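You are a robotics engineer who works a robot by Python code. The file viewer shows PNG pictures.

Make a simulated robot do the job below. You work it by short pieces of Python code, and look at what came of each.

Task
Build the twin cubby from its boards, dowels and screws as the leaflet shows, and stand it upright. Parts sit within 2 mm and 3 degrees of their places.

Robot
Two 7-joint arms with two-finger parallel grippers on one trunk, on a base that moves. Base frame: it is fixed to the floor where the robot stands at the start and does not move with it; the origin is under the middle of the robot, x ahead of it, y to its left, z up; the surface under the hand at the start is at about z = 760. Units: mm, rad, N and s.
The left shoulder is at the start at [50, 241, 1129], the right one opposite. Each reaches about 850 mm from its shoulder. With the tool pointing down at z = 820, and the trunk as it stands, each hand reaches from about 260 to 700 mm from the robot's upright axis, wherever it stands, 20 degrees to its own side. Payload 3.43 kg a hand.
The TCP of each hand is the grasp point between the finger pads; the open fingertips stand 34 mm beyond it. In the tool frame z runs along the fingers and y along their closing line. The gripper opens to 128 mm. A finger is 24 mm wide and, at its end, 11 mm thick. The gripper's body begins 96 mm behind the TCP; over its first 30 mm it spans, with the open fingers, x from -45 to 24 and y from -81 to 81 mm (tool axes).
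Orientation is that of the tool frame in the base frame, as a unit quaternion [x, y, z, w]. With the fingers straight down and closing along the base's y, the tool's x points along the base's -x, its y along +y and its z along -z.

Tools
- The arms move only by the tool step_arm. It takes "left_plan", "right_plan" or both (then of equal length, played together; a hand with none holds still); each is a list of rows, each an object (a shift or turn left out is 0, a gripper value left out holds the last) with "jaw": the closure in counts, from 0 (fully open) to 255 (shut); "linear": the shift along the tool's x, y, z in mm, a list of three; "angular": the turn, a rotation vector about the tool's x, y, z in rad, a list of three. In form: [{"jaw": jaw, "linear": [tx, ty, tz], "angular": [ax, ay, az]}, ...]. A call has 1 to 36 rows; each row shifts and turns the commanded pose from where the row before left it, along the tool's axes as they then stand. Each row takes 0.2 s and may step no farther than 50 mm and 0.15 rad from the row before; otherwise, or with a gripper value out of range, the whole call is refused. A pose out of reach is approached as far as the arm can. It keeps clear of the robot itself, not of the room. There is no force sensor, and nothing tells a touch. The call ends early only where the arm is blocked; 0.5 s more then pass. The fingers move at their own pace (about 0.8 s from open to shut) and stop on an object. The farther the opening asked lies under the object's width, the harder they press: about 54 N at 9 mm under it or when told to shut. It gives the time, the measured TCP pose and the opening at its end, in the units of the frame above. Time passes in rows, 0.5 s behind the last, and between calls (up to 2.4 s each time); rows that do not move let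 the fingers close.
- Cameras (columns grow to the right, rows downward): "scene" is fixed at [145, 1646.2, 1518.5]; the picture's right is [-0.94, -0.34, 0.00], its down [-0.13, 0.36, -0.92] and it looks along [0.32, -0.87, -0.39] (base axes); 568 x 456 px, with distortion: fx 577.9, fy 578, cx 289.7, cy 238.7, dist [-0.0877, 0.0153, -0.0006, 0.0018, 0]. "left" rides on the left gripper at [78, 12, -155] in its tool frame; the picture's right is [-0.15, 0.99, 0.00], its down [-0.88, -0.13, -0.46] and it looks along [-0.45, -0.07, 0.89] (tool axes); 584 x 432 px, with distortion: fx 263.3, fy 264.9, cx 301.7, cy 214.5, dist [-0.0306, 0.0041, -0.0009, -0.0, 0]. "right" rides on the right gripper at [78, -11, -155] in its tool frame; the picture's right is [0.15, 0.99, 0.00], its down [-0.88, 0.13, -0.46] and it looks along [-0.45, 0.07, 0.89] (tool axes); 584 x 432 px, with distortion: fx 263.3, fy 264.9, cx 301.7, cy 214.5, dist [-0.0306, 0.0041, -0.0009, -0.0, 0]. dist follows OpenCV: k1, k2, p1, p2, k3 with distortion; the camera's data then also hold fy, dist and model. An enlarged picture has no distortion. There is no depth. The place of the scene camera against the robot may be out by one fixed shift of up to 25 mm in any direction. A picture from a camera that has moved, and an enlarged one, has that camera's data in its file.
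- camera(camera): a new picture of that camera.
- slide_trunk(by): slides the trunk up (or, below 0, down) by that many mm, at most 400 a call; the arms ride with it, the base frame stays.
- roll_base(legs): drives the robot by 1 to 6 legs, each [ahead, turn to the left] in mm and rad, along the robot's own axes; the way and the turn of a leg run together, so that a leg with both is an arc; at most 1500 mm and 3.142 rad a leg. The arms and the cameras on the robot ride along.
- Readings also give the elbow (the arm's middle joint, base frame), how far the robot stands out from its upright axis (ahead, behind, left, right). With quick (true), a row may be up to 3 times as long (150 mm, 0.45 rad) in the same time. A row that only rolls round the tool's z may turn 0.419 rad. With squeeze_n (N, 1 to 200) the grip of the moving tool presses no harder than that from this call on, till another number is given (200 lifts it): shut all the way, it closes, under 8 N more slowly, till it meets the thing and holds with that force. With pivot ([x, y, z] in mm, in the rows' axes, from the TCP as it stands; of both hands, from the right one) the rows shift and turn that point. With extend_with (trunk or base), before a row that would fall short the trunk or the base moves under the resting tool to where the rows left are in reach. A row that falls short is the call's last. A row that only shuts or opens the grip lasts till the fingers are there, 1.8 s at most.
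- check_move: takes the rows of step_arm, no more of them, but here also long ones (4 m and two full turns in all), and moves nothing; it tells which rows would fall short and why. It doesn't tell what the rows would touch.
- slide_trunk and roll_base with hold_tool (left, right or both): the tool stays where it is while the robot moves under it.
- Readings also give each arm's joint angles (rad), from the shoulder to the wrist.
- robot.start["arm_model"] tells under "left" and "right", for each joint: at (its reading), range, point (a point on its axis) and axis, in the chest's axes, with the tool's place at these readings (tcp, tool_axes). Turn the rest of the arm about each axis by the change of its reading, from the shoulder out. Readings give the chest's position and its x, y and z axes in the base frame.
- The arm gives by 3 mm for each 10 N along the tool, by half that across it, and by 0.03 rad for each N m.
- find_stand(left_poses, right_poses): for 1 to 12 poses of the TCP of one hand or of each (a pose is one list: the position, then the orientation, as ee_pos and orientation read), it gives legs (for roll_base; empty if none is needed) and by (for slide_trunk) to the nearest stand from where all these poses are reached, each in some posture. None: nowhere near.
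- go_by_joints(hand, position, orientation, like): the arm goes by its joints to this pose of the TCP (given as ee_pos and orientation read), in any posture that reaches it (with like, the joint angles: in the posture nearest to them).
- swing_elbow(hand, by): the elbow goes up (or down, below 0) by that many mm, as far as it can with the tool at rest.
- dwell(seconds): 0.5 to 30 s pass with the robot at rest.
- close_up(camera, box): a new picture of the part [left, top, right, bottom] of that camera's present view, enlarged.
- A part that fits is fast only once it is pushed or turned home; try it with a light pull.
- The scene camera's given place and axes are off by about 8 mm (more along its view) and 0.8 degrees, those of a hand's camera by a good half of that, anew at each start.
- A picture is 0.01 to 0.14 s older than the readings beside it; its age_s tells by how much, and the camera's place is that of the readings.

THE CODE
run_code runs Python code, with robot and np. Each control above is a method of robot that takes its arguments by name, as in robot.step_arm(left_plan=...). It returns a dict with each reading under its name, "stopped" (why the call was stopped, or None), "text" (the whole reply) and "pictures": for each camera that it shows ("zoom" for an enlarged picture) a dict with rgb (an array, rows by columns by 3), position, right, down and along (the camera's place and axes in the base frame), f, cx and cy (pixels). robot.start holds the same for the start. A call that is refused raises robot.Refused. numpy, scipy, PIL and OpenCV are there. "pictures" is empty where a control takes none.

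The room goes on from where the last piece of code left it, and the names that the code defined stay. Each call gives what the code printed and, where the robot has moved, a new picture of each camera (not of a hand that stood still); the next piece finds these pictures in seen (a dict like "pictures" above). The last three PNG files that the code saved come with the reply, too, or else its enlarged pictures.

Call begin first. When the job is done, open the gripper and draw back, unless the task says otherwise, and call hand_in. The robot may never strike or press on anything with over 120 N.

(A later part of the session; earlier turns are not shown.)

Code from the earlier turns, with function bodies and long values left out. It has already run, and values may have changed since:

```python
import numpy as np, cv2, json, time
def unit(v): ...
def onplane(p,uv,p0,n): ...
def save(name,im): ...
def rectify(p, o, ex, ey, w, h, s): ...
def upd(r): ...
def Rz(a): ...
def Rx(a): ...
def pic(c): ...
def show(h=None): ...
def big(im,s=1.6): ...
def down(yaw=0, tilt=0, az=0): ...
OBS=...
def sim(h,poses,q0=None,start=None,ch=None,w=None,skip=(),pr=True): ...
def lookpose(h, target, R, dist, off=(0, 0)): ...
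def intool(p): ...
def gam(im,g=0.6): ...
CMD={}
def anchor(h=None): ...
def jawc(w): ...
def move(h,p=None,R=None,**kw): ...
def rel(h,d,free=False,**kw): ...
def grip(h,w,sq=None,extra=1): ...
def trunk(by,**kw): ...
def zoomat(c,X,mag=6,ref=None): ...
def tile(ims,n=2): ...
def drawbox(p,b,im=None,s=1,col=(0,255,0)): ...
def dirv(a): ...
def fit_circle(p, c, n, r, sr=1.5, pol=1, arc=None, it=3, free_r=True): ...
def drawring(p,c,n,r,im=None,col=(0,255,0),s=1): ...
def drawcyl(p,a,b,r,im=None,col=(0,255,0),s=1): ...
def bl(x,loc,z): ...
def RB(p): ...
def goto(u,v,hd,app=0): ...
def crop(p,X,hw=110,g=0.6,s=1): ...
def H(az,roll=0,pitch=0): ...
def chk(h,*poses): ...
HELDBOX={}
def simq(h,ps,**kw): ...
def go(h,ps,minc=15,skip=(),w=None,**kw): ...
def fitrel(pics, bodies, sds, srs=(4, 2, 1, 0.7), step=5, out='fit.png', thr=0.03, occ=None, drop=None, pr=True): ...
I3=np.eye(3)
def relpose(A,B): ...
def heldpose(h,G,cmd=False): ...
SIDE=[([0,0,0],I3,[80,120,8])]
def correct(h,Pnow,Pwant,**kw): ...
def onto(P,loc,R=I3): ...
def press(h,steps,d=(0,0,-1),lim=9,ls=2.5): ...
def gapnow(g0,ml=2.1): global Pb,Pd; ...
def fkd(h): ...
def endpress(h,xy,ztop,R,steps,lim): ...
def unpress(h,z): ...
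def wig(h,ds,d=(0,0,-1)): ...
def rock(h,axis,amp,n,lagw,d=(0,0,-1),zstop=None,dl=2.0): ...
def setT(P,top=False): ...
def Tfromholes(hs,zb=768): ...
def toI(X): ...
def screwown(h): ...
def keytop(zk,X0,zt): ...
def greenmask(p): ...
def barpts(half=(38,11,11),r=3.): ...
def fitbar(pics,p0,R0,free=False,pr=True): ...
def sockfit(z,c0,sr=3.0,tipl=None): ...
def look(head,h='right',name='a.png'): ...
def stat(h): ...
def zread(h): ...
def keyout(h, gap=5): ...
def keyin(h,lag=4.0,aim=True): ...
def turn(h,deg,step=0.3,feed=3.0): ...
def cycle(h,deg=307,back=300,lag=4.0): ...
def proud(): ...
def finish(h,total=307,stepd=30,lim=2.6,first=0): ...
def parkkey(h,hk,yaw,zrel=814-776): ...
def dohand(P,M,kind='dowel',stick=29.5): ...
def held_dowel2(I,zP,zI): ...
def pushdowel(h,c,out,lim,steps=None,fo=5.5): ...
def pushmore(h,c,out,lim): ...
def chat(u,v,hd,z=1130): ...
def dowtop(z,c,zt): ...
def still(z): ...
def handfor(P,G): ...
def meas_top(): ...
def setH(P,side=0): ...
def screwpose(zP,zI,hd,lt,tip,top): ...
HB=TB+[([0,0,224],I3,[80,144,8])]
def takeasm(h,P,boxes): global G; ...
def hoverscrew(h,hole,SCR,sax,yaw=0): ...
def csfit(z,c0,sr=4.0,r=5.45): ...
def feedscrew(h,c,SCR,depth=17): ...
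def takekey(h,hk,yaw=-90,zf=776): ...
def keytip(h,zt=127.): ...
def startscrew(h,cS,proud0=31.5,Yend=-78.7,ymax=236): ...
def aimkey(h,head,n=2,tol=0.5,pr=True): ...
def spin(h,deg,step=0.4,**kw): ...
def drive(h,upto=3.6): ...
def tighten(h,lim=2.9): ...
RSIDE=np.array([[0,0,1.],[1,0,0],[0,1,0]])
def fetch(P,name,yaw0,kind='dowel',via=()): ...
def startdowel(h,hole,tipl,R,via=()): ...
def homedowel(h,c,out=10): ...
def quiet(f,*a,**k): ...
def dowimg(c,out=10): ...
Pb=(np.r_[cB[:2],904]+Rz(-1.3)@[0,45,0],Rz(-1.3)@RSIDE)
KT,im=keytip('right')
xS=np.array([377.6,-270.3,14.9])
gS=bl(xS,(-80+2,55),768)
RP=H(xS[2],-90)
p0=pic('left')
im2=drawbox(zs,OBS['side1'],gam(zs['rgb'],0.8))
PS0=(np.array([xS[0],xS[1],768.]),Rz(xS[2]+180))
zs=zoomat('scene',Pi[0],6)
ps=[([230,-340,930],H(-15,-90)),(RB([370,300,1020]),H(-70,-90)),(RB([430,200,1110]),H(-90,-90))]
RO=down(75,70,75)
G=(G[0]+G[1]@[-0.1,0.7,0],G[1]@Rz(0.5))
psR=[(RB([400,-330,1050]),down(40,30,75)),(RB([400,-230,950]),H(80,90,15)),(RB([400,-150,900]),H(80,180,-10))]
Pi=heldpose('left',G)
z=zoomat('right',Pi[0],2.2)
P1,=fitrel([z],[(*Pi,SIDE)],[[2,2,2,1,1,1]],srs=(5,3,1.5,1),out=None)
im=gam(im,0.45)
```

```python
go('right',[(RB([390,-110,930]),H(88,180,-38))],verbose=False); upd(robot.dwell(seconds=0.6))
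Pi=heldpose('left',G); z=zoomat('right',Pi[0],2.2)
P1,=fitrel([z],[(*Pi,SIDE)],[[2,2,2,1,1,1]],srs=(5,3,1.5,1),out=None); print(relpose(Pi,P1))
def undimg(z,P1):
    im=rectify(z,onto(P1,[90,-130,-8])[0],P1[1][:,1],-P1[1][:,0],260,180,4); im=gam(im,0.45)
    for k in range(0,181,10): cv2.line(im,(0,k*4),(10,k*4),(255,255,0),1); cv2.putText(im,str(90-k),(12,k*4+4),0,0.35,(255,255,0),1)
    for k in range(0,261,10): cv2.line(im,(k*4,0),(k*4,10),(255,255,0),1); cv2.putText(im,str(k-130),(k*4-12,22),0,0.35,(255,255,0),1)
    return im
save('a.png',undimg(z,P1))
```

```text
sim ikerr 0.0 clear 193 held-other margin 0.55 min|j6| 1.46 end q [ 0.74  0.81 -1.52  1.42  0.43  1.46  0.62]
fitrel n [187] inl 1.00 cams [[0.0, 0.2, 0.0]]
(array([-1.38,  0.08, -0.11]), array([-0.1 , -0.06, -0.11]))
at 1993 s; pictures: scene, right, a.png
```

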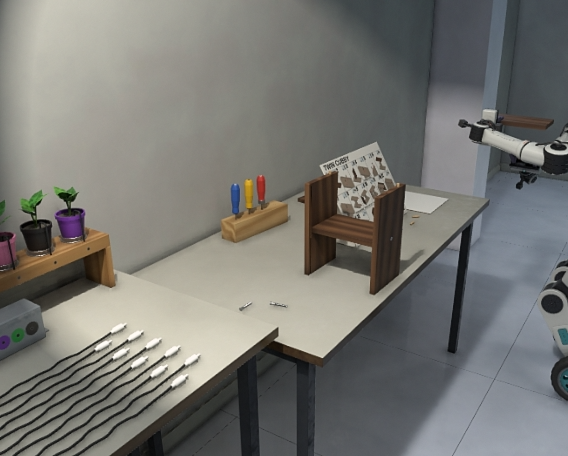

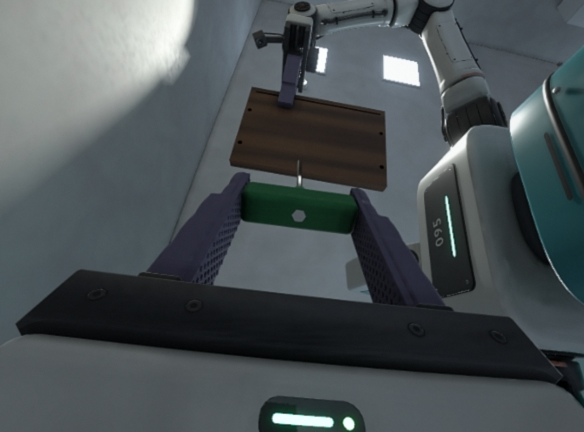

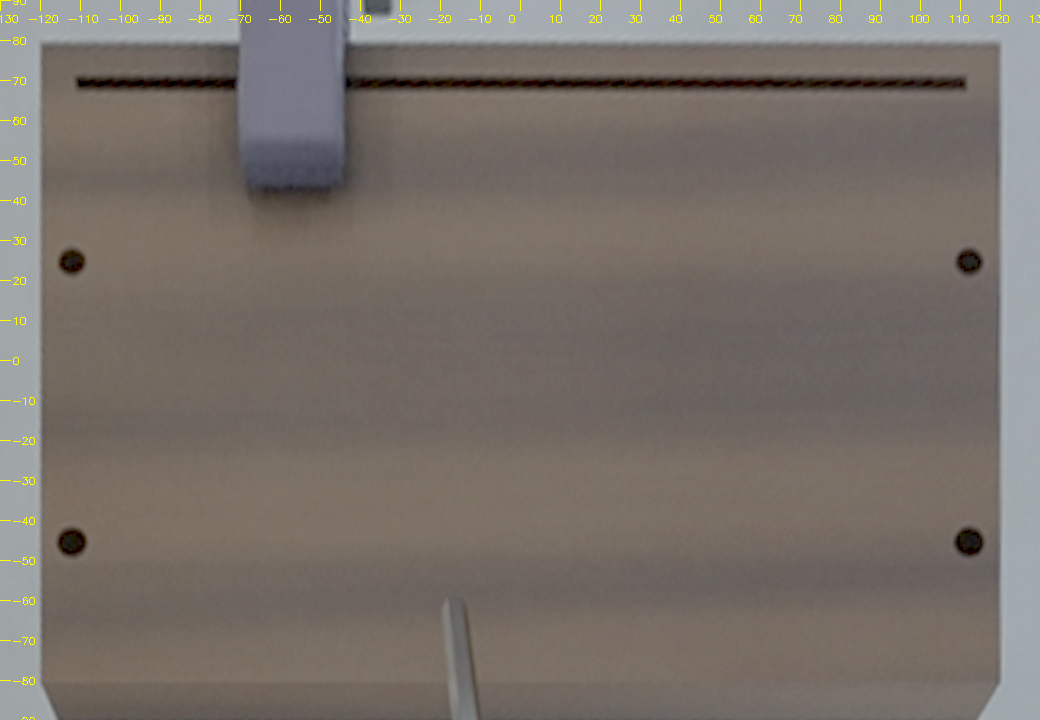

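```python
go('right',psR[::-1][1:]+[(RB([380,-290,1100]),down(0))],verbose=False)
trunk(92)
go('left',[(RB([430,270,1190]),H(-90,-90))],verbose=False)
goto(45,280,0,app=160); show()
go('right',[([450,60,1225],down(45)),([467,180,1225],down(90))]); show('right')
```

```text
sim ikerr 0.0 clear 191 held-arm margin 0.04 min|j6| 0.98 end q [ 2.03  1.04 -1.46  1.88 -1.17  1.97  0.92]
chest 1225.6 None
sim ikerr 0.0 clear 121 held-body margin 0.62 min|j6| 1.38 end q [ 0.89  1.32 -0.86  1.56 -0.17  1.38  0.05]
base [-118.78 -804.88  -89.69] None
base [-127.86  266.37  -89.69] None
base [-131.44  264.63   -0.54] None
base [ 49.28 263.74  -0.54] None
left p [ 483.69  527.93 1188.4 ] z [0.004, -1.0, 0.007] y [0.001, 0.007, 1.0] w 15.6 q [0.888, 1.321, -0.857, 1.559, -0.161, 1.381, 0.047] elb [ 180.  801. 1177.]
right p [ 425.91  -29.21 1192.4 ] z [-0.002, -0.002, -1.0] y [-0.003, -1.0, 0.002] w 74.9 q [2.073, 1.042, -1.511, 1.878, -1.155, 1.955, 0.916] elb [ 245. -239. 1310.]
base [ 49.28 263.74  -0.54] chest z 1224.2 out [529.0, 280.0, 595.0, 562.0]
sim ikerr 0.0 clear 99 held-bottom margin 0.09 min|j6| 1.81 end q [ 2.13  0.4  -1.55  1.54 -1.05  1.81 -0.38]
right at [ 468.34  179.65 1225.1 ] err [-1.34  0.35 -0.1 ] [-0.25  0.05  0.24] w 74.9 t 2025.1
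right p [ 468.34  179.65 1225.1 ] z [0.001, 0.004, -1.0] y [1.0, -0.004, 0.001] w 74.9 q [2.121, 0.401, -1.541, 1.532, -1.063, 1.817, -0.377] elb [ 346.  -79. 1379.]
at 2025 s; pictures: scene, right, left
```

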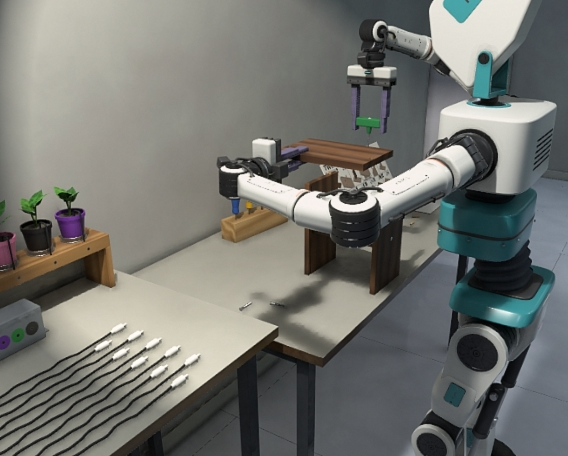

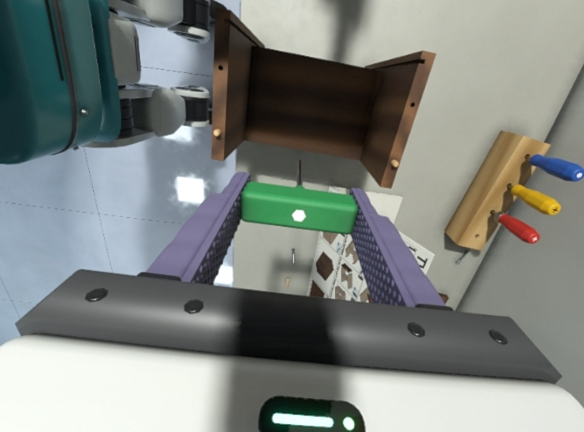

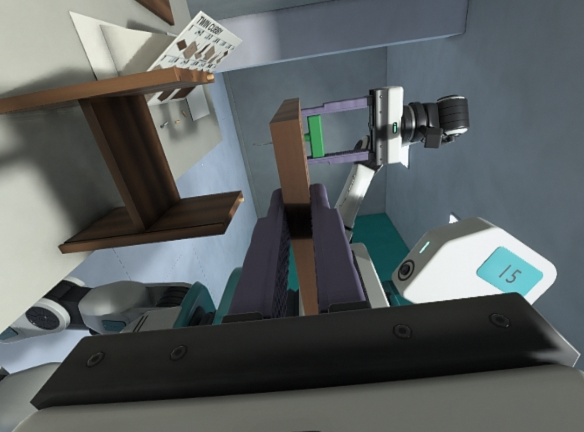

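```python
upd(robot.dwell(seconds=1)); TOOL0=pic('right')['tool']
def measends(h,P,yl=144):
    out={}; ims=[]
    for nm,zl in (('n',0),('f',224)):
        z=still(zoomat(h,onto(P,[-10,yl,zl])[0],4.2)); zt=onto(P,[0,yl,0])[0][2]
        c,r,q=fit_circle(z,onto(P,[25,yl,zl])[0],[0,0,1],2.5,4); d,r2,q2=fit_circle(z,onto(P,[-45,yl,zl])[0]+(c-onto(P,[25,yl,zl])[0])+[0,0,7.2],[0,0,1],4.0,1.5,pol=-1,free_r=False)
        print(nm,'pilot',c,'r %.2f q %.2f'%(r,q),'dowel',d,'q %.2f'%q2); out[nm]=(c,d)
        ims.append(drawring(z,d,[0,0,1],4,drawring(z,c,[0,0,1],2.5,gam(z['rgb'],0.6))))
    a,b=out['n'][0],out['f'][0]; yw=np.degrees(np.arctan2(b[1]-a[1],b[0]-a[0])); print('pilot spacing %.2f yaw %.2f'%(np.linalg.norm(b-a),yw))
    save('a.png',tile(ims)); return out,yw
E,yw=measends('right',Pb)
pm=(E['n'][0]+E['f'][0])/2; PSw=(pm-25*dirv(yw+90)+[0,0,8],Rz(yw+90))
Pb=(np.r_[(pm-25*dirv(yw+90)-112*dirv(yw))[:2],904],Rz(yw)@RSIDE); setH(Pb)
tp,tR=handfor(onto(PSw,[0,0,15]),G)
go('left',[(tp+[0,190,25],tR),(tp+[0,100,3],tR),(tp,tR)],ls=20,minc=10)
```

```text
n pilot [ 367.55  259.21 1048.  ] r 2.63 q 1.00 dowel [ 366.37  189.48 1055.2 ] q 0.58
f pilot [ 591.87  254.01 1048.  ] r 2.61 q 1.00 dowel [ 590.03  184.03 1055.2 ] q 0.60
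pilot spacing 224.37 yaw -1.33
sim ikerr 0.0 clear 15 held-bottom margin 0.55 min|j6| 0.98 end q [ 0.88  0.76 -1.02  1.51 -0.48  0.98 -0.01]
left at [ 533.98  308.76 1070.6 ] err [ 3.31 -0.86  0.4 ] [-0.02  0.16 -0.19] w 15.6 t 2030.5
at 2031 s; pictures: scene, left, a.png
```

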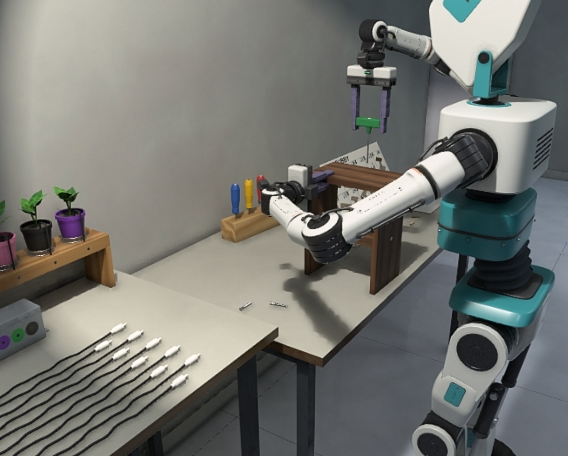

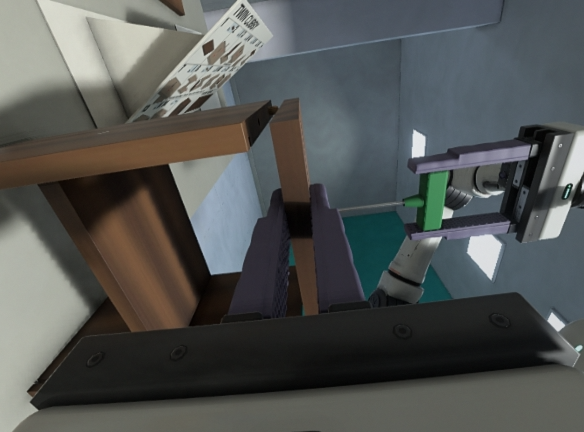

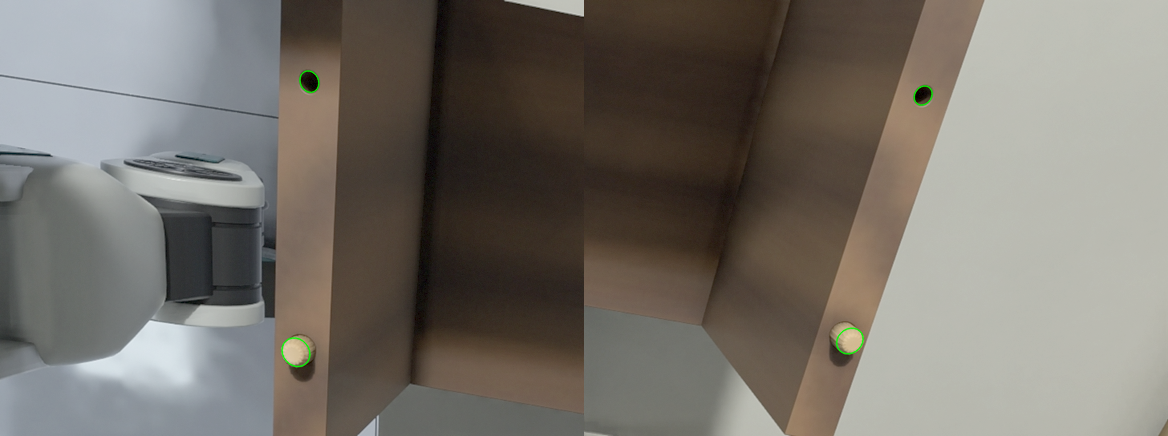

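```python
def meas_side(hc,hh,PSw,out='a.png'):
    upd(robot.dwell(seconds=0.8)); Pi=heldpose(hh,G); p=still(zoomat(hc,Pi[0],1.8)); zs=zoomat('scene',Pi[0]-[0,0,40],4.5)
    Pt,Pbb=fitrel([p,zs],[(*Pi,SIDE),(*Pb,ASM)],[[3,3,1.5,1,1,2],[.15,.15,.15,.03,.03,.03]],srs=(4,2,1),out=None,pr=False)
    ims=[]; cs=[]
    for s in (-1,1):
        X=onto(Pt,[25,s*112,8])[0]; z=still(zoomat(hc,X,6)); c,q,im=csfit(z,X,1.5); ims.append(im); cs.append(PSw[1].T@(c-onto(PSw,[25,s*112,0])[0]))
    print('fit rel',relpose(PSw,Pt),'holes',cs[0][:2],cs[1][:2],'| arm',relpose(PSw,Pi)[0])
    if out: save(out,tile(ims))
    return Pt
ASM=list(HB)
Pt=meas_side('right','left',PSw)
correct('left',Pt,onto(PSw,[0,0,13]))
Pt=meas_side('right','left',PSw)
```

```text
fit rel (array([ 1.45,  2.31, 14.33]), array([-0.2 , -0.49,  0.1 ])) holes [1.88 2.1 ] [1.51 2.33] | arm [ 0.66  2.88 14.21]
fit rel (array([ 0.36, -0.34, 13.41]), array([ 0.3 ,  0.01, -0.21])) holes [ 0.21 -0.56] [ 1.11 -0.65] | arm [ 0.07  0.31 12.76]
at 2033 s; pictures: scene, a.png
```

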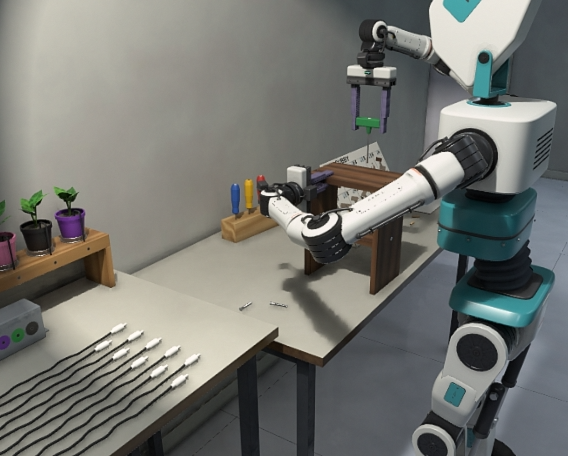

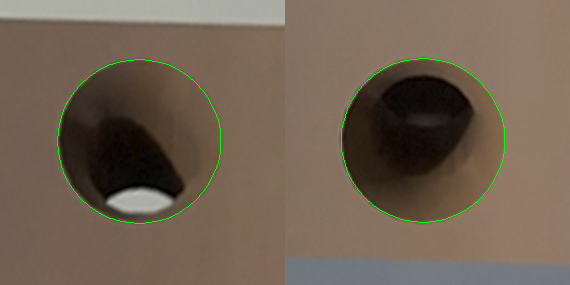

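```python
Pm=(PSw[0]+PSw[1]@[0.5,-0.45,13.4],PSw[1]@Rz(-0.2)@Rx(0.15))
correct('left',Pm,onto(PSw,[0,0,11]))
Pt=meas_side('right','left',PSw,None)
o=press('left',[3,2,2],lim=3.0)
Pt=meas_side('right','left',PSw)
zs=zoomat('scene',PSw[0],6); save('b.png',big(gam(zs['rgb'],0.7),1.6))
```

```text
fit rel (array([-0.32,  0.52, 10.42]), array([ 0.31,  0.01, -0.24])) holes [-0.51  0.09] [0.45 0.13] | arm [-0.55  1.   10.16]
at 1063.0 lag -0.3 side [ 0.09 -0.74  0.  ] ang [ 0.23 -0.53  0.26] w 15.6
at 1061.4 lag 0.1 side [0.16 0.62 0.  ] ang [ 0.2 -0.2  0.1] w 15.6
at 1060.5 lag 1.2 side [ 0.16 -0.62  0.  ] ang [ 0.61 -0.24  0.01] w 15.6
fit rel (array([-0.53,  0.07,  6.14]), array([ 0.05,  0.62, -0.04])) holes [-0.39  0.06] [-0.14  0.06] | arm [-0.96  0.13  5.85]
at 2037 s; pictures: scene, left, a.png, b.png
```

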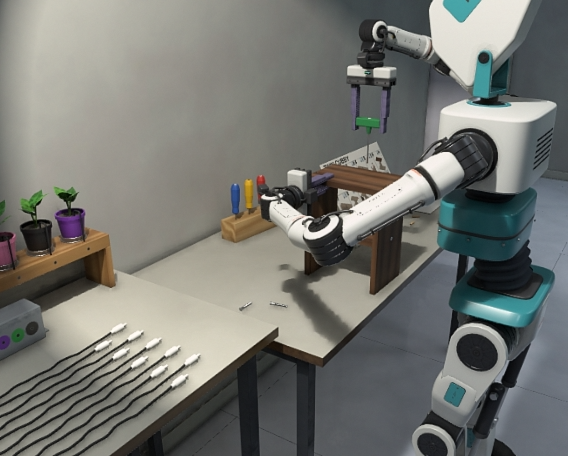

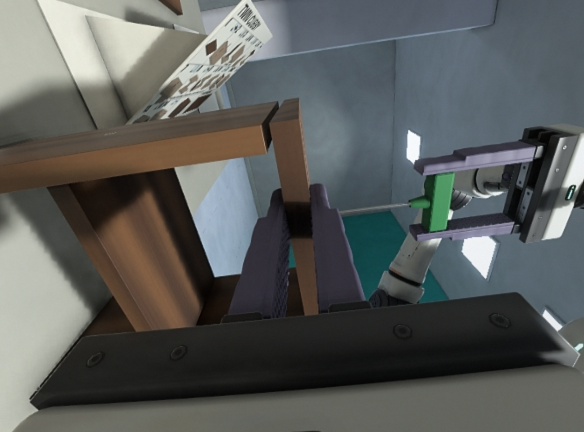

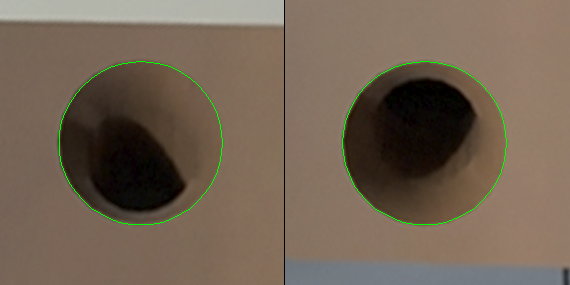

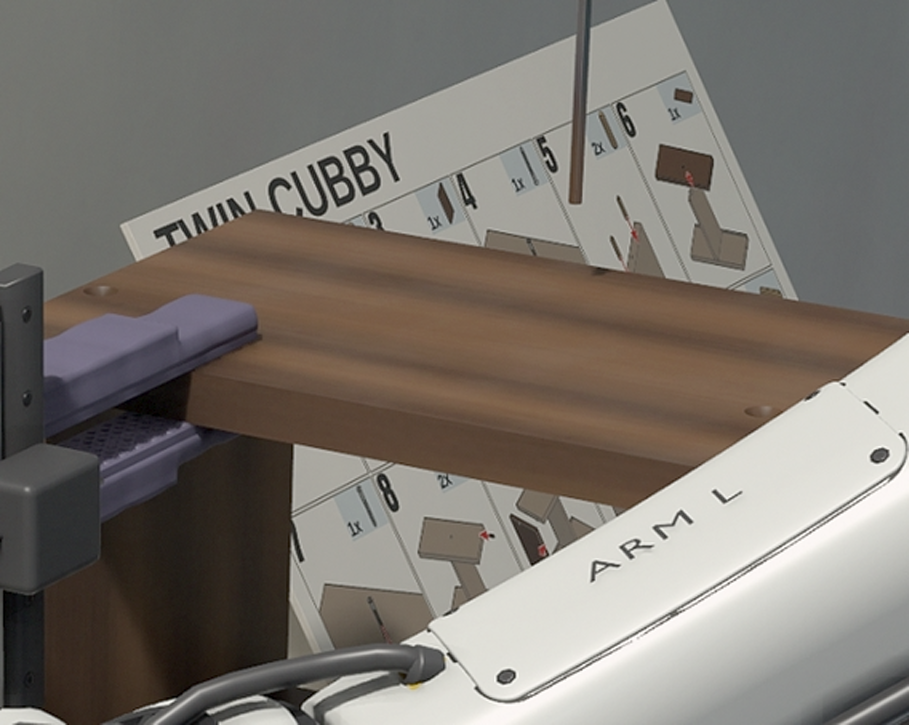

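```python
OBS['sideL']=(Pt[0],Pt[1],[80,120,8]); HELDBOX['left']=[]
def standkey(h,hole,zpilot,yaw,through=True):
    R=down(yaw); go(h,[(hole-R@KT+[0,0,14]-R[:,0]*6,R)],minc=8,verbose=False); upd(robot.dwell(seconds=0.6))
    z=zoomat(h,hole,6); p,Rt=z['tool']
    if through: c,q,im=csfit(z,hole,3)
    else: c,r,q=fit_circle(z,hole,[0,0,1],2.5,3); im=crop(z,c,60,0.7,2)
    print('hole',c,'q %.2f'%q); save('park.png',im)
    d=c-(p+Rt@KT); d[2]=0; rel(h,d+[0,0,-11],ls=6,verbose=False); zend=zpilot-38+KT[2]
    for k in range(30):
        z=zread(h); lag=z-CMD[h][0][2]
        if z<zend+0.8 or lag>3.2: break
        p1=CMD[h][0]-[0,0,min(4,max(1.5,z-zend))]; move(h,p1,None,ls=2.5,free=False,verbose=False)
    print('tip below pilot mouth %.1f lag %.1f'%(zpilot-(zread(h)-KT[2]),lag)); return c,zpilot-(zread(h)-KT[2])
hN=onto(Pt,[25,112,8])[0]; print(hN)
cN,dep=standkey('right',hN,1048,90)
```

```text
[ 367.69  258.84 1069.97]
sim ikerr 0.0 clear 11 held-sideL margin 0.34 min|j6| 1.66 end q [ 2.21  0.28 -1.51  1.77 -0.92  1.66 -0.04]
hole [ 367.45  258.79 1069.97] q 0.28
tip below pilot mouth 37.9 lag 0.3
at 2052 s; pictures: scene, right, park.png
```

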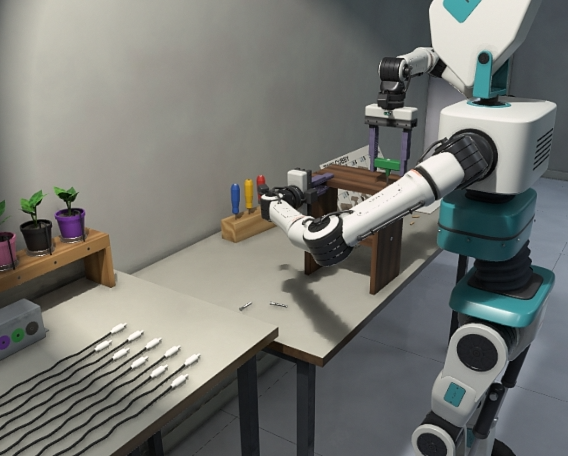

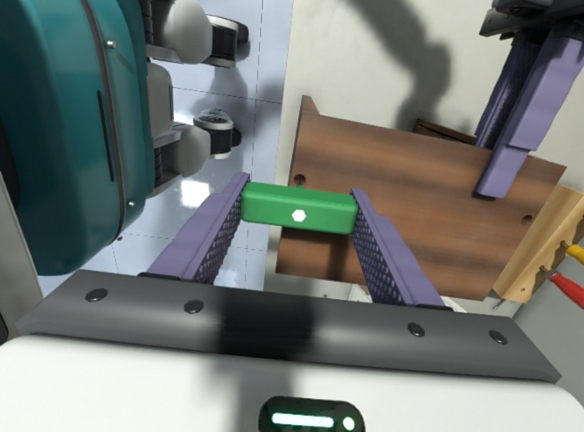

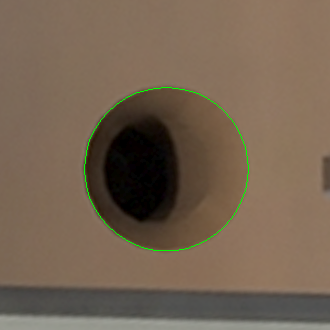

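```python
zkey=zread('right'); grip('right',105,extra=2); HELDBOX['right']=[]; anchor('right'); rel('right',[0,0,62],ls=15,free=True,verbose=False)
OBS['key']=([cN[0],cN[1],zkey-35],I3,[40,14,38])
pc=onto(PSw,[-45,0,0])[0]
go('right',[([430,187,1200],down(90)),([pc[0],pc[1],1150],down(90))],jaw=jawc(110),w=110,verbose=False)
o=endpress('right',pc,1070.6,down(90),[4,3],9)
press('left',[1],lim=5)
o=press('right',[3,2],lim=10)
grip('left',44,extra=2); anchor('left'); rel('left',[0,70,-2],ls=20,free=True,verbose=False)
o=press('right',[3,3,3,3,3],lim=19)
zl=zoomat('left',onto(PSw,[80,-112,-8])[0],4); save('b.png',big(gam(zl['rgb'],0.5),1.5))
```

```text
right grip 104.8
sim ikerr 0.0 clear 25 key margin 0.28 min|j6| 1.65 end q [ 2.04  0.42 -1.65  1.64 -1.14  1.65 -0.36]
at 1102.9 lag 1.3 side [ 0.42 -0.15  0.  ] ang [ 0.07  0.09 -0.17] w 109.7
at 1102.4 lag 3.8 side [0.   0.68 0.  ] ang [ 0.07  0.09 -0.17] w 110.1
at 1059.6 lag 1.3 side [-0.4   0.38  0.  ] ang [ 0.12 -0.21  0.09] w 15.6
at 1102.0 lag 6.4 side [-0.53 -0.08  0.  ] ang [ 0.14  0.18 -0.17] w 110.1
at 1101.6 lag 8.0 side [-0.65 -0.01  0.  ] ang [-0.02  0.16 -0.17] w 110.1
left grip 44.3
at 1099.2 lag 8.6 side [0.76 0.15 0.  ] ang [ 0.05  0.25 -0.17] w 110.1
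at 1099.7 lag 12.1 side [0.46 1.72 0.  ] ang [ 0.05  0.25 -0.17] w 110.1
at 1099.0 lag 14.4 side [1.29 0.49 0.  ] ang [ 0.05  0.25 -0.17] w 110.1
at 1098.4 lag 16.8 side [0.25 0.94 0.  ] ang [-0.02  0.16 -0.17] w 110.1
at 1098.3 lag 19.7 side [0.25 0.94 0.  ] ang [-0.02  0.16 -0.17] w 110.1
at 2067 s; pictures: scene, right, left, b.png
```

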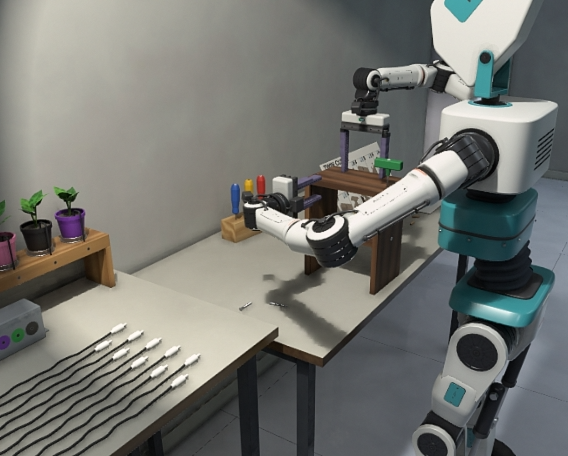

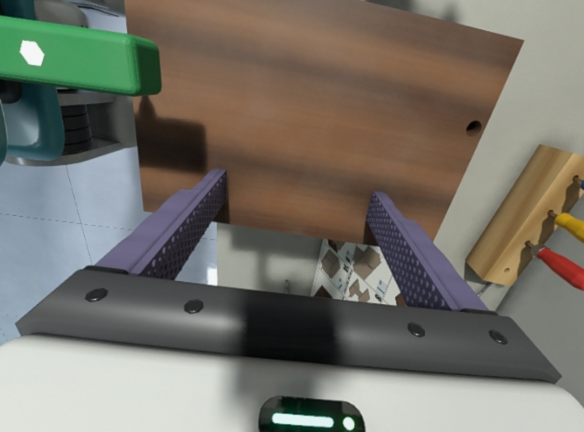

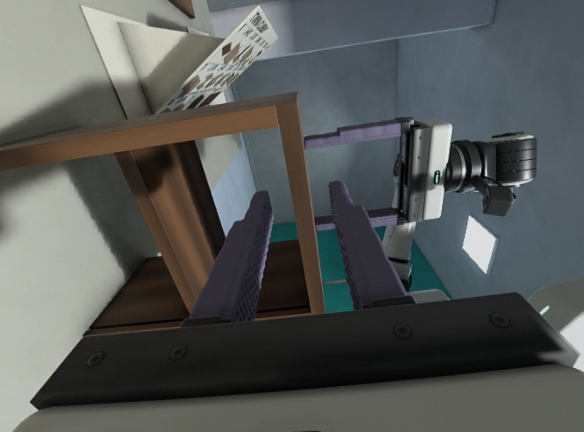

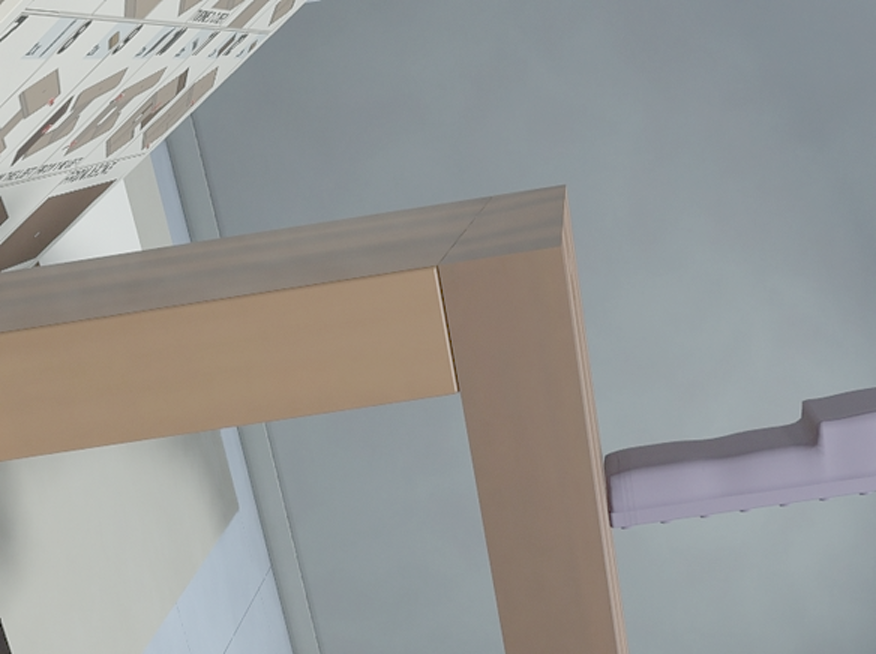

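```python
unpress('right',1108); anchor('right')
ASM=HB+[([0,152,112],np.array([[1.,0,0],[0,0,1],[0,-1,0]]),[80,120,8])]
def setA(P,boxes):
    for k,b in zip(('bottom','div','top','sideL','panel','sideR'),boxes): OBS[k]=(*onto(P,b[0],b[1]),b[2])
setA(Pb,ASM)
go('right',[([480,187,1160],down(90)),([480,60,1220],down(20))],minc=5,verbose=False)
go('left',[([540,460,1050],H(-90,-90)),([540,500,1020],H(-90,0,30)),([560,540,950],down(-45)),([600,560,900],down(45))],verbose=False)
fetch('left','s2',90,'screw')
go('left',[([590,560,950],down(30)),([520,520,1100],down(-60)),([490,470,1210],down(-90,30,-90))],verbose=False)
MH=[430,0,1205]
zP,zI=dohand('left',MH,'screw',29.3)
def showscrew(zP,zI):
    pI,RI=zI['tool']; save('a.png',tile([drawcyl(zP,pI+RI@[0,0,23],pI+RI@[0,0,73],3.5,gam(zP['rgb'],0.7)),gam(zI['rgb'],0.7)]))
showscrew(zP,zI)
```

```text
sim ikerr 0.0 clear 37 sideL margin 0.18 min|j6| 1.68 end q [ 2.2   0.7  -1.69  1.62 -1.07  1.83  0.6 ]
sim ikerr 0.0 clear 61 sideL margin 0.45 min|j6| 1.33 end q [ 1.41  0.75 -1.59  1.3  -1.65  1.41  1.35]
sim ikerr 0.0 clear 76 table margin 0.58 min|j6| 1.43 end q [ 1.27  0.67 -1.43  1.13 -1.76  1.43  2.05]
sim ikerr 0.0 clear 131 table2 margin 0.65 min|j6| 1.35 end q [ 1.08  0.58 -1.27  0.97 -1.92  1.35  1.96]
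screw [620.73 567.91] ang 90.6 len 44.5 wid 2.6
left at [621.48 564.7  794.  ] err [-0.7  -1.29  0.7 ] [ 0.39  0.13 -0.04] w 30.4 t 2084.6
left grip 5.5
width after lift 5.5
sim ikerr 0.0 clear 64 table margin 0.26 min|j6| 1.54 end q [ 1.84  1.   -1.33  1.66 -0.98  1.65 -0.73]
sim ikerr 0.0 clear 145 sideL margin 0.61 min|j6| 1.39 end q [ 1.99  0.83 -1.39  1.63 -0.76  1.39  0.97]
sim ikerr 0.0 clear 94 key margin 0.28 min|j6| 1.35 end q [ 1.67  0.81 -1.15  1.77 -1.    1.35 -0.5 ]
right grip 8.5
left grip 25.9
at 2106 s; pictures: scene, right, left, find.png, a.png
```

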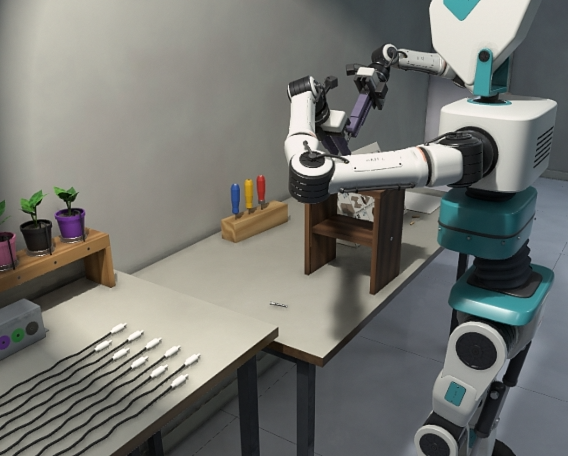

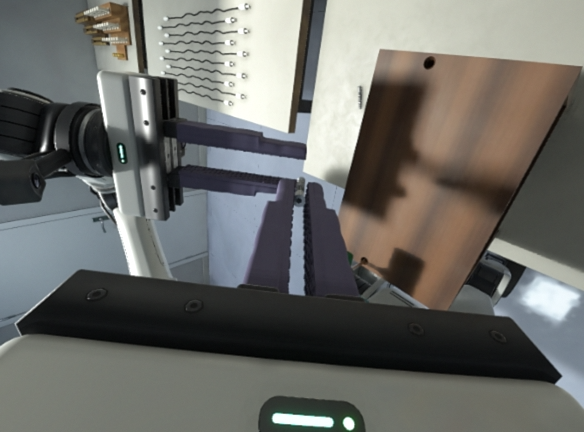

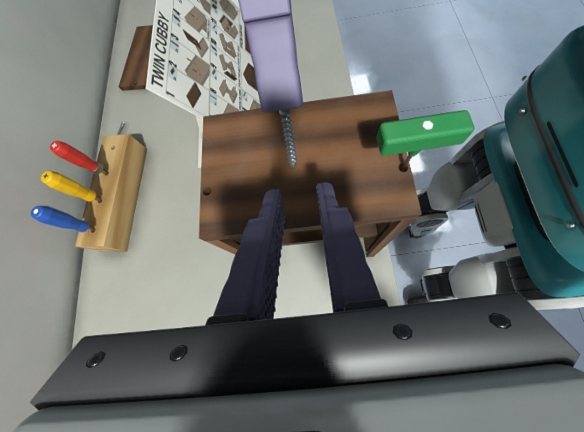

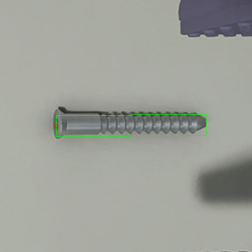

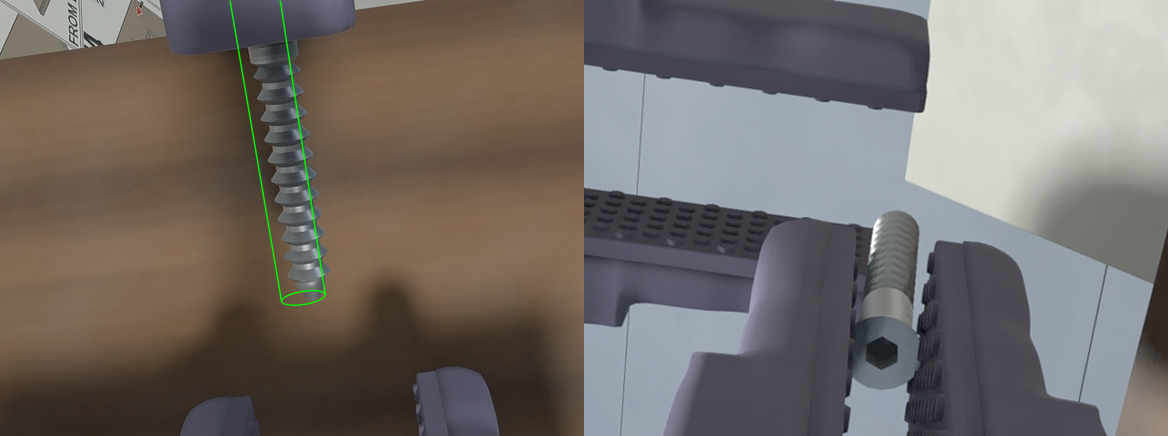

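```python
SCR,sax=screwpose(zP,zI,[298,352],[311,234],[311,299],[274,55]); print(SCR,sax); HELDBOX['right']=[(np.array([0,0,55.]),I3,[4,4,20])]
p,R=CMD['left']; go('left',[(p-R[:,2]*70,R),([470,520,1200],down(-60))],verbose=False)
go('right',[([540,230,1215],down(0,15,90))],verbose=False)
hF=onto(PSw,[25,-112,8])[0]
cFar,im=hoverscrew('right',hF,SCR,sax); i1=look(cFar,name=None)
d=quiet(feedscrew,'right',cFar,SCR)
save('a.png',tile([im,i1,look(cFar,name=None)],1))
```

```text
own head [-0.6   0.33 24.56] tip [-0.31  2.2  74.06] other: tip [-1.08  2.   74.06] top [-1.45  0.5  36.92]
[-0.54  2.2  74.06] [0.01 0.04 1.  ]
sim ikerr 0.0 clear 45 other hand margin 0.07 min|j6| 1.44 end q [ 2.02  0.9  -1.49  1.75 -1.2   1.94 -0.11]
sim ikerr 0.0 clear 78 held-sideL margin 0.44 min|j6| 1.57 end q [ 2.07  0.33 -1.65  1.28 -0.99  1.57  0.99]
sim ikerr 0.0 clear 54 held-sideL margin 0.30 min|j6| 1.70 end q [ 2.07  0.01 -1.8   0.89 -1.02  1.7   0.85]
hole [ 591.05  252.96 1064.  ] q 0.32
at 1119.0 lag 0.4 side [-0.4   1.97  0.  ] ang [ 0.01  0.06 -0.05] w 8.5
tip depth 19.1
at 2118 s; pictures: scene, right, left, a.png
```

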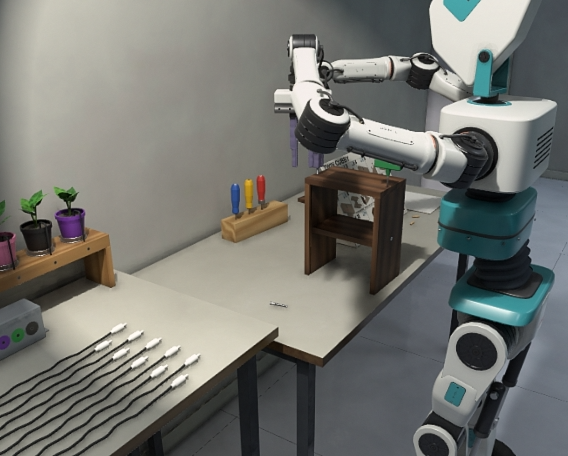

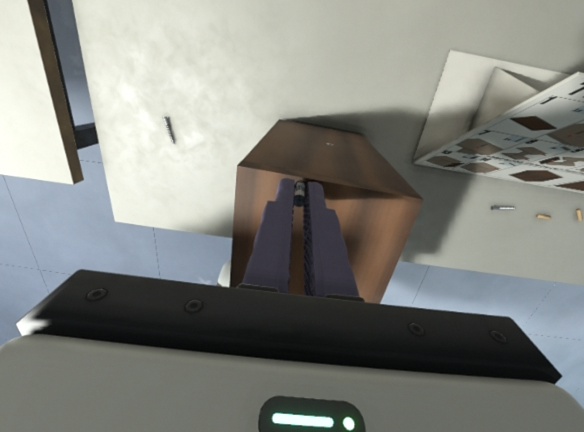

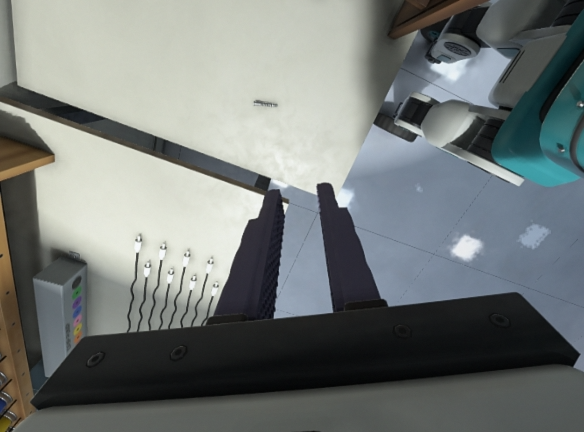

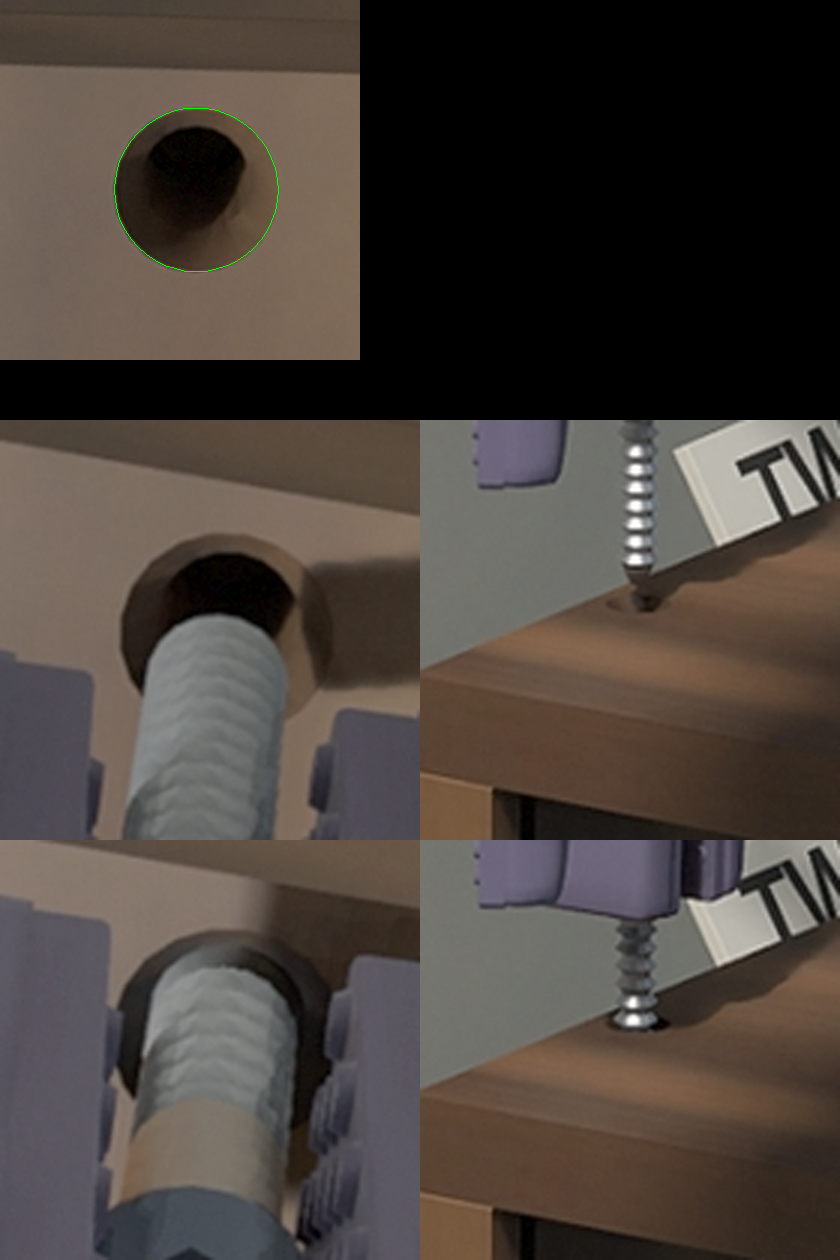

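```python
def letscrew(h):
    grip(h,30,extra=2); HELDBOX[h]=[]; anchor(h); rel(h,[0,0,45],ls=12,verbose=False,free=True)
letscrew('right'); OBS['scrF']=([cFar[0],cFar[1],1080],I3,[6,6,17])
fetch('right','s1',90,'screw',via=[([520,80,1180],down(30)),([470,-100,1050],down(70))])
go('right',[([480,-170,950],down(95)),([470,-30,1200],down(90,25,90))],verbose=False)
zP,zI=dohand('right',MH,'screw',29.3); showscrew(zP,zI)
```

```text
right grip 29.3
sim ikerr 0.0 clear 36 scrF margin 0.27 min|j6| 1.29 end q [ 1.3   1.19 -1.6   1.52 -1.66  1.29 -1.38]
sim ikerr 0.0 clear 32 leaflet margin 0.64 min|j6| 1.02 end q [ 1.36  1.08 -1.93  1.38 -1.57  1.02 -1.4 ]
screw [ 499.8  -181.66] ang 98.5 len 48.7 wid 3.8
right at [ 500.65 -184.76  794.3 ] err [-0.18 -1.34  0.4 ] [-0.16 -0.03 -0.22] w 29.6 t 2127.0
right grip 5.4
width after lift 5.4
sim ikerr 0.0 clear 85 table margin 0.20 min|j6| 1.44 end q [ 1.85  1.14 -1.32  1.64 -1.02  1.81 -0.88]
sim ikerr 0.0 clear 152 key margin 0.60 min|j6| 1.41 end q [ 1.98  0.82 -1.36  1.61 -0.78  1.41  0.99]
sim ikerr 0.0 clear 93 key margin 0.29 min|j6| 1.27 end q [ 1.85  0.84 -1.37  1.76 -0.87  1.27 -0.57]
left grip 8.4
right grip 26.9
at 2146 s; pictures: scene, right, left, find.png, a.png
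```

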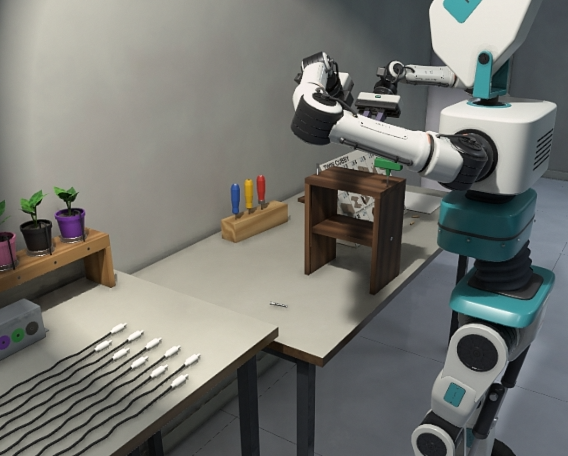

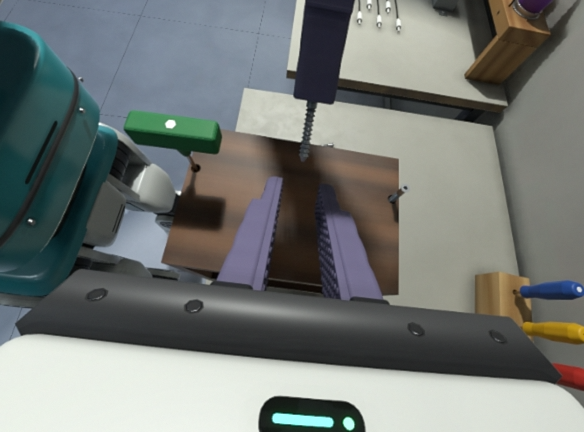

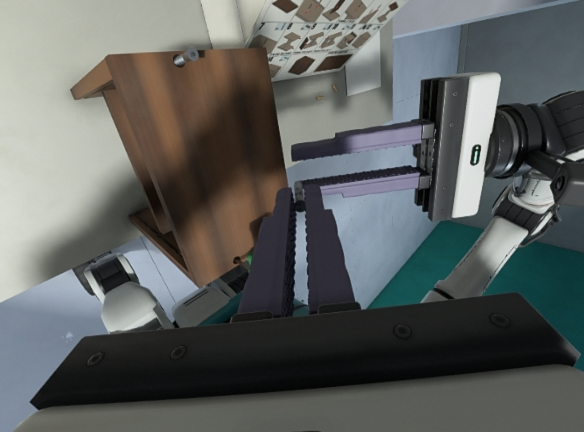

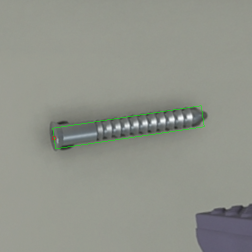

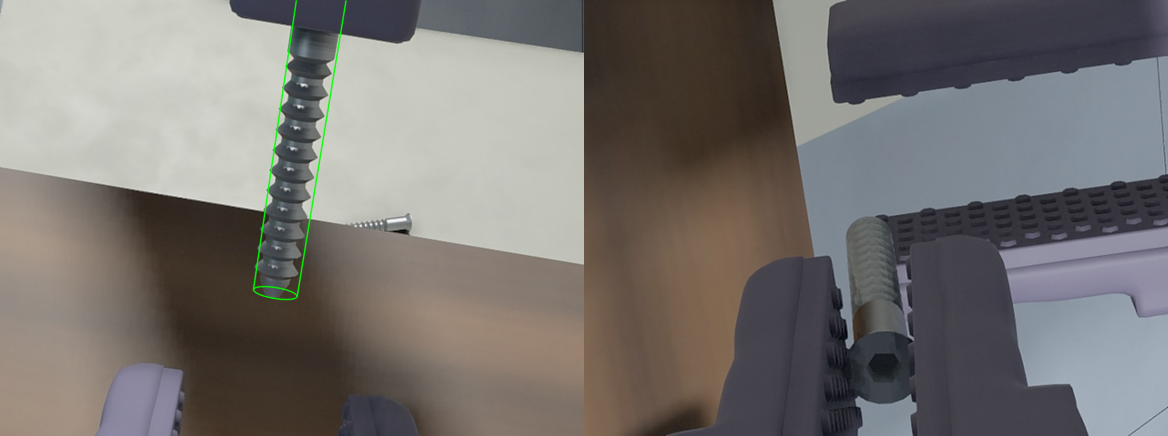

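```python
def screwpose(zP,zI,hd,lt,tip,top):
    pI,RI=zI['tool']; t=intool(zI); toI=lambda X:RI.T@(X-pI); y=onplane(t,lt,[0,0,68],[0,0,1])[1]
    b=toI(onplane(zP,tip,pI+RI@[0,y,0],RI[:,1])); a=toI(onplane(zP,top,pI+RI@[0,y/4,0],RI[:,1])); zt=b[2]
    h_=onplane(t,hd,[0,0,zt-49.5],[0,0,1]); l=onplane(t,lt,[0,0,zt-5.3],[0,0,1]); ax=unit(l-h_); ax[0]=0.5*(ax[0]+(b[0]-a[0])/(b[2]-a[2]))
    tp=l+ax*5.3; print('own head',h_,'tip',tp,'other: tip',b,'top',a); tp[0]=0.7*tp[0]+0.3*b[0]; return tp,unit(ax)
SCR,sax=screwpose(zP,zI,[297,367],[286,239],[272,295],[314,40]); print(SCR,sax); HELDBOX['left']=[(np.array([0,0,55.]),I3,[4,4,20])]
p,R=CMD['right']; go('right',[(p-R[:,2]*70,R),([450,60,1215],down(90,15,90))],verbose=False)
go('left',[([480,420,1230],down(-10,25,-90)),([460,560,1200],down(-20))],verbose=False)
go('right',[([400,200,1215],down(90)),([cN[0],cN[1],zkey+56],down(90))],jaw=jawc(110),w=110,verbose=False)
takekey('right',cN,90,zkey-38)
go('right',[([430,-20,1230],down(40))],verbose=False)
KT,imk=keytip('right')
hN=np.r_[cN[:2],1064]
cNear,im=hoverscrew('left',hN,SCR,sax,-10); i1=look(cNear,'left',None)
d=quiet(feedscrew,'left',cNear,SCR)
save('a.png',tile([tile([im,imk]),i1,look(cNear,'left',None)],1))
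```

```text
own head [-0.5  -0.21 24.45] tip [-0.28 -2.12 73.95] other: tip [-0.3  -1.88 73.95] top [-0.04 -0.47 35.7 ]
[-0.29 -2.12 73.95] [-0.   -0.04  1.  ]
sim ikerr 0.0 clear 45 other hand margin 0.26 min|j6| 1.27 end q [ 2.07  0.92 -1.5   1.77 -1.    1.74 -0.58]
sim ikerr 0.0 clear 71 held-key margin 0.05 min|j6| 1.61 end q [ 2.09  0.99 -1.56  1.75 -1.19  1.95  0.49]
sim ikerr 0.0 clear 24 key margin 0.32 min|j6| 1.60 end q [ 2.23  0.26 -1.57  1.78 -0.92  1.6  -0.04]
mark [ 367.08  257.89 1139.1 ] rect [366.9 261.7] [74.7 27.5] ang 0.0
right grip 74.7
sim ikerr 0.0 clear 56 held-sideL margin 0.05 min|j6| 1.96 end q [ 2.26  0.97 -1.64  1.79 -1.07  1.96  0.2 ]
key tip x 0.40 y -0.30 score 0.62
sim ikerr 0.0 clear 54 held-sideL margin 0.44 min|j6| 1.57 end q [ 2.21  0.28 -1.54  1.84 -0.91  1.57  1.41]
hole [ 367.49  258.72 1064.  ] q 0.22
at 1118.4 lag -0.1 side [ 0.55 -1.85  0.  ] ang [ 0.12  0.07 -0.29] w 8.4
tip depth 19.6
at 2171 s; pictures: scene, right, left, a.png
```

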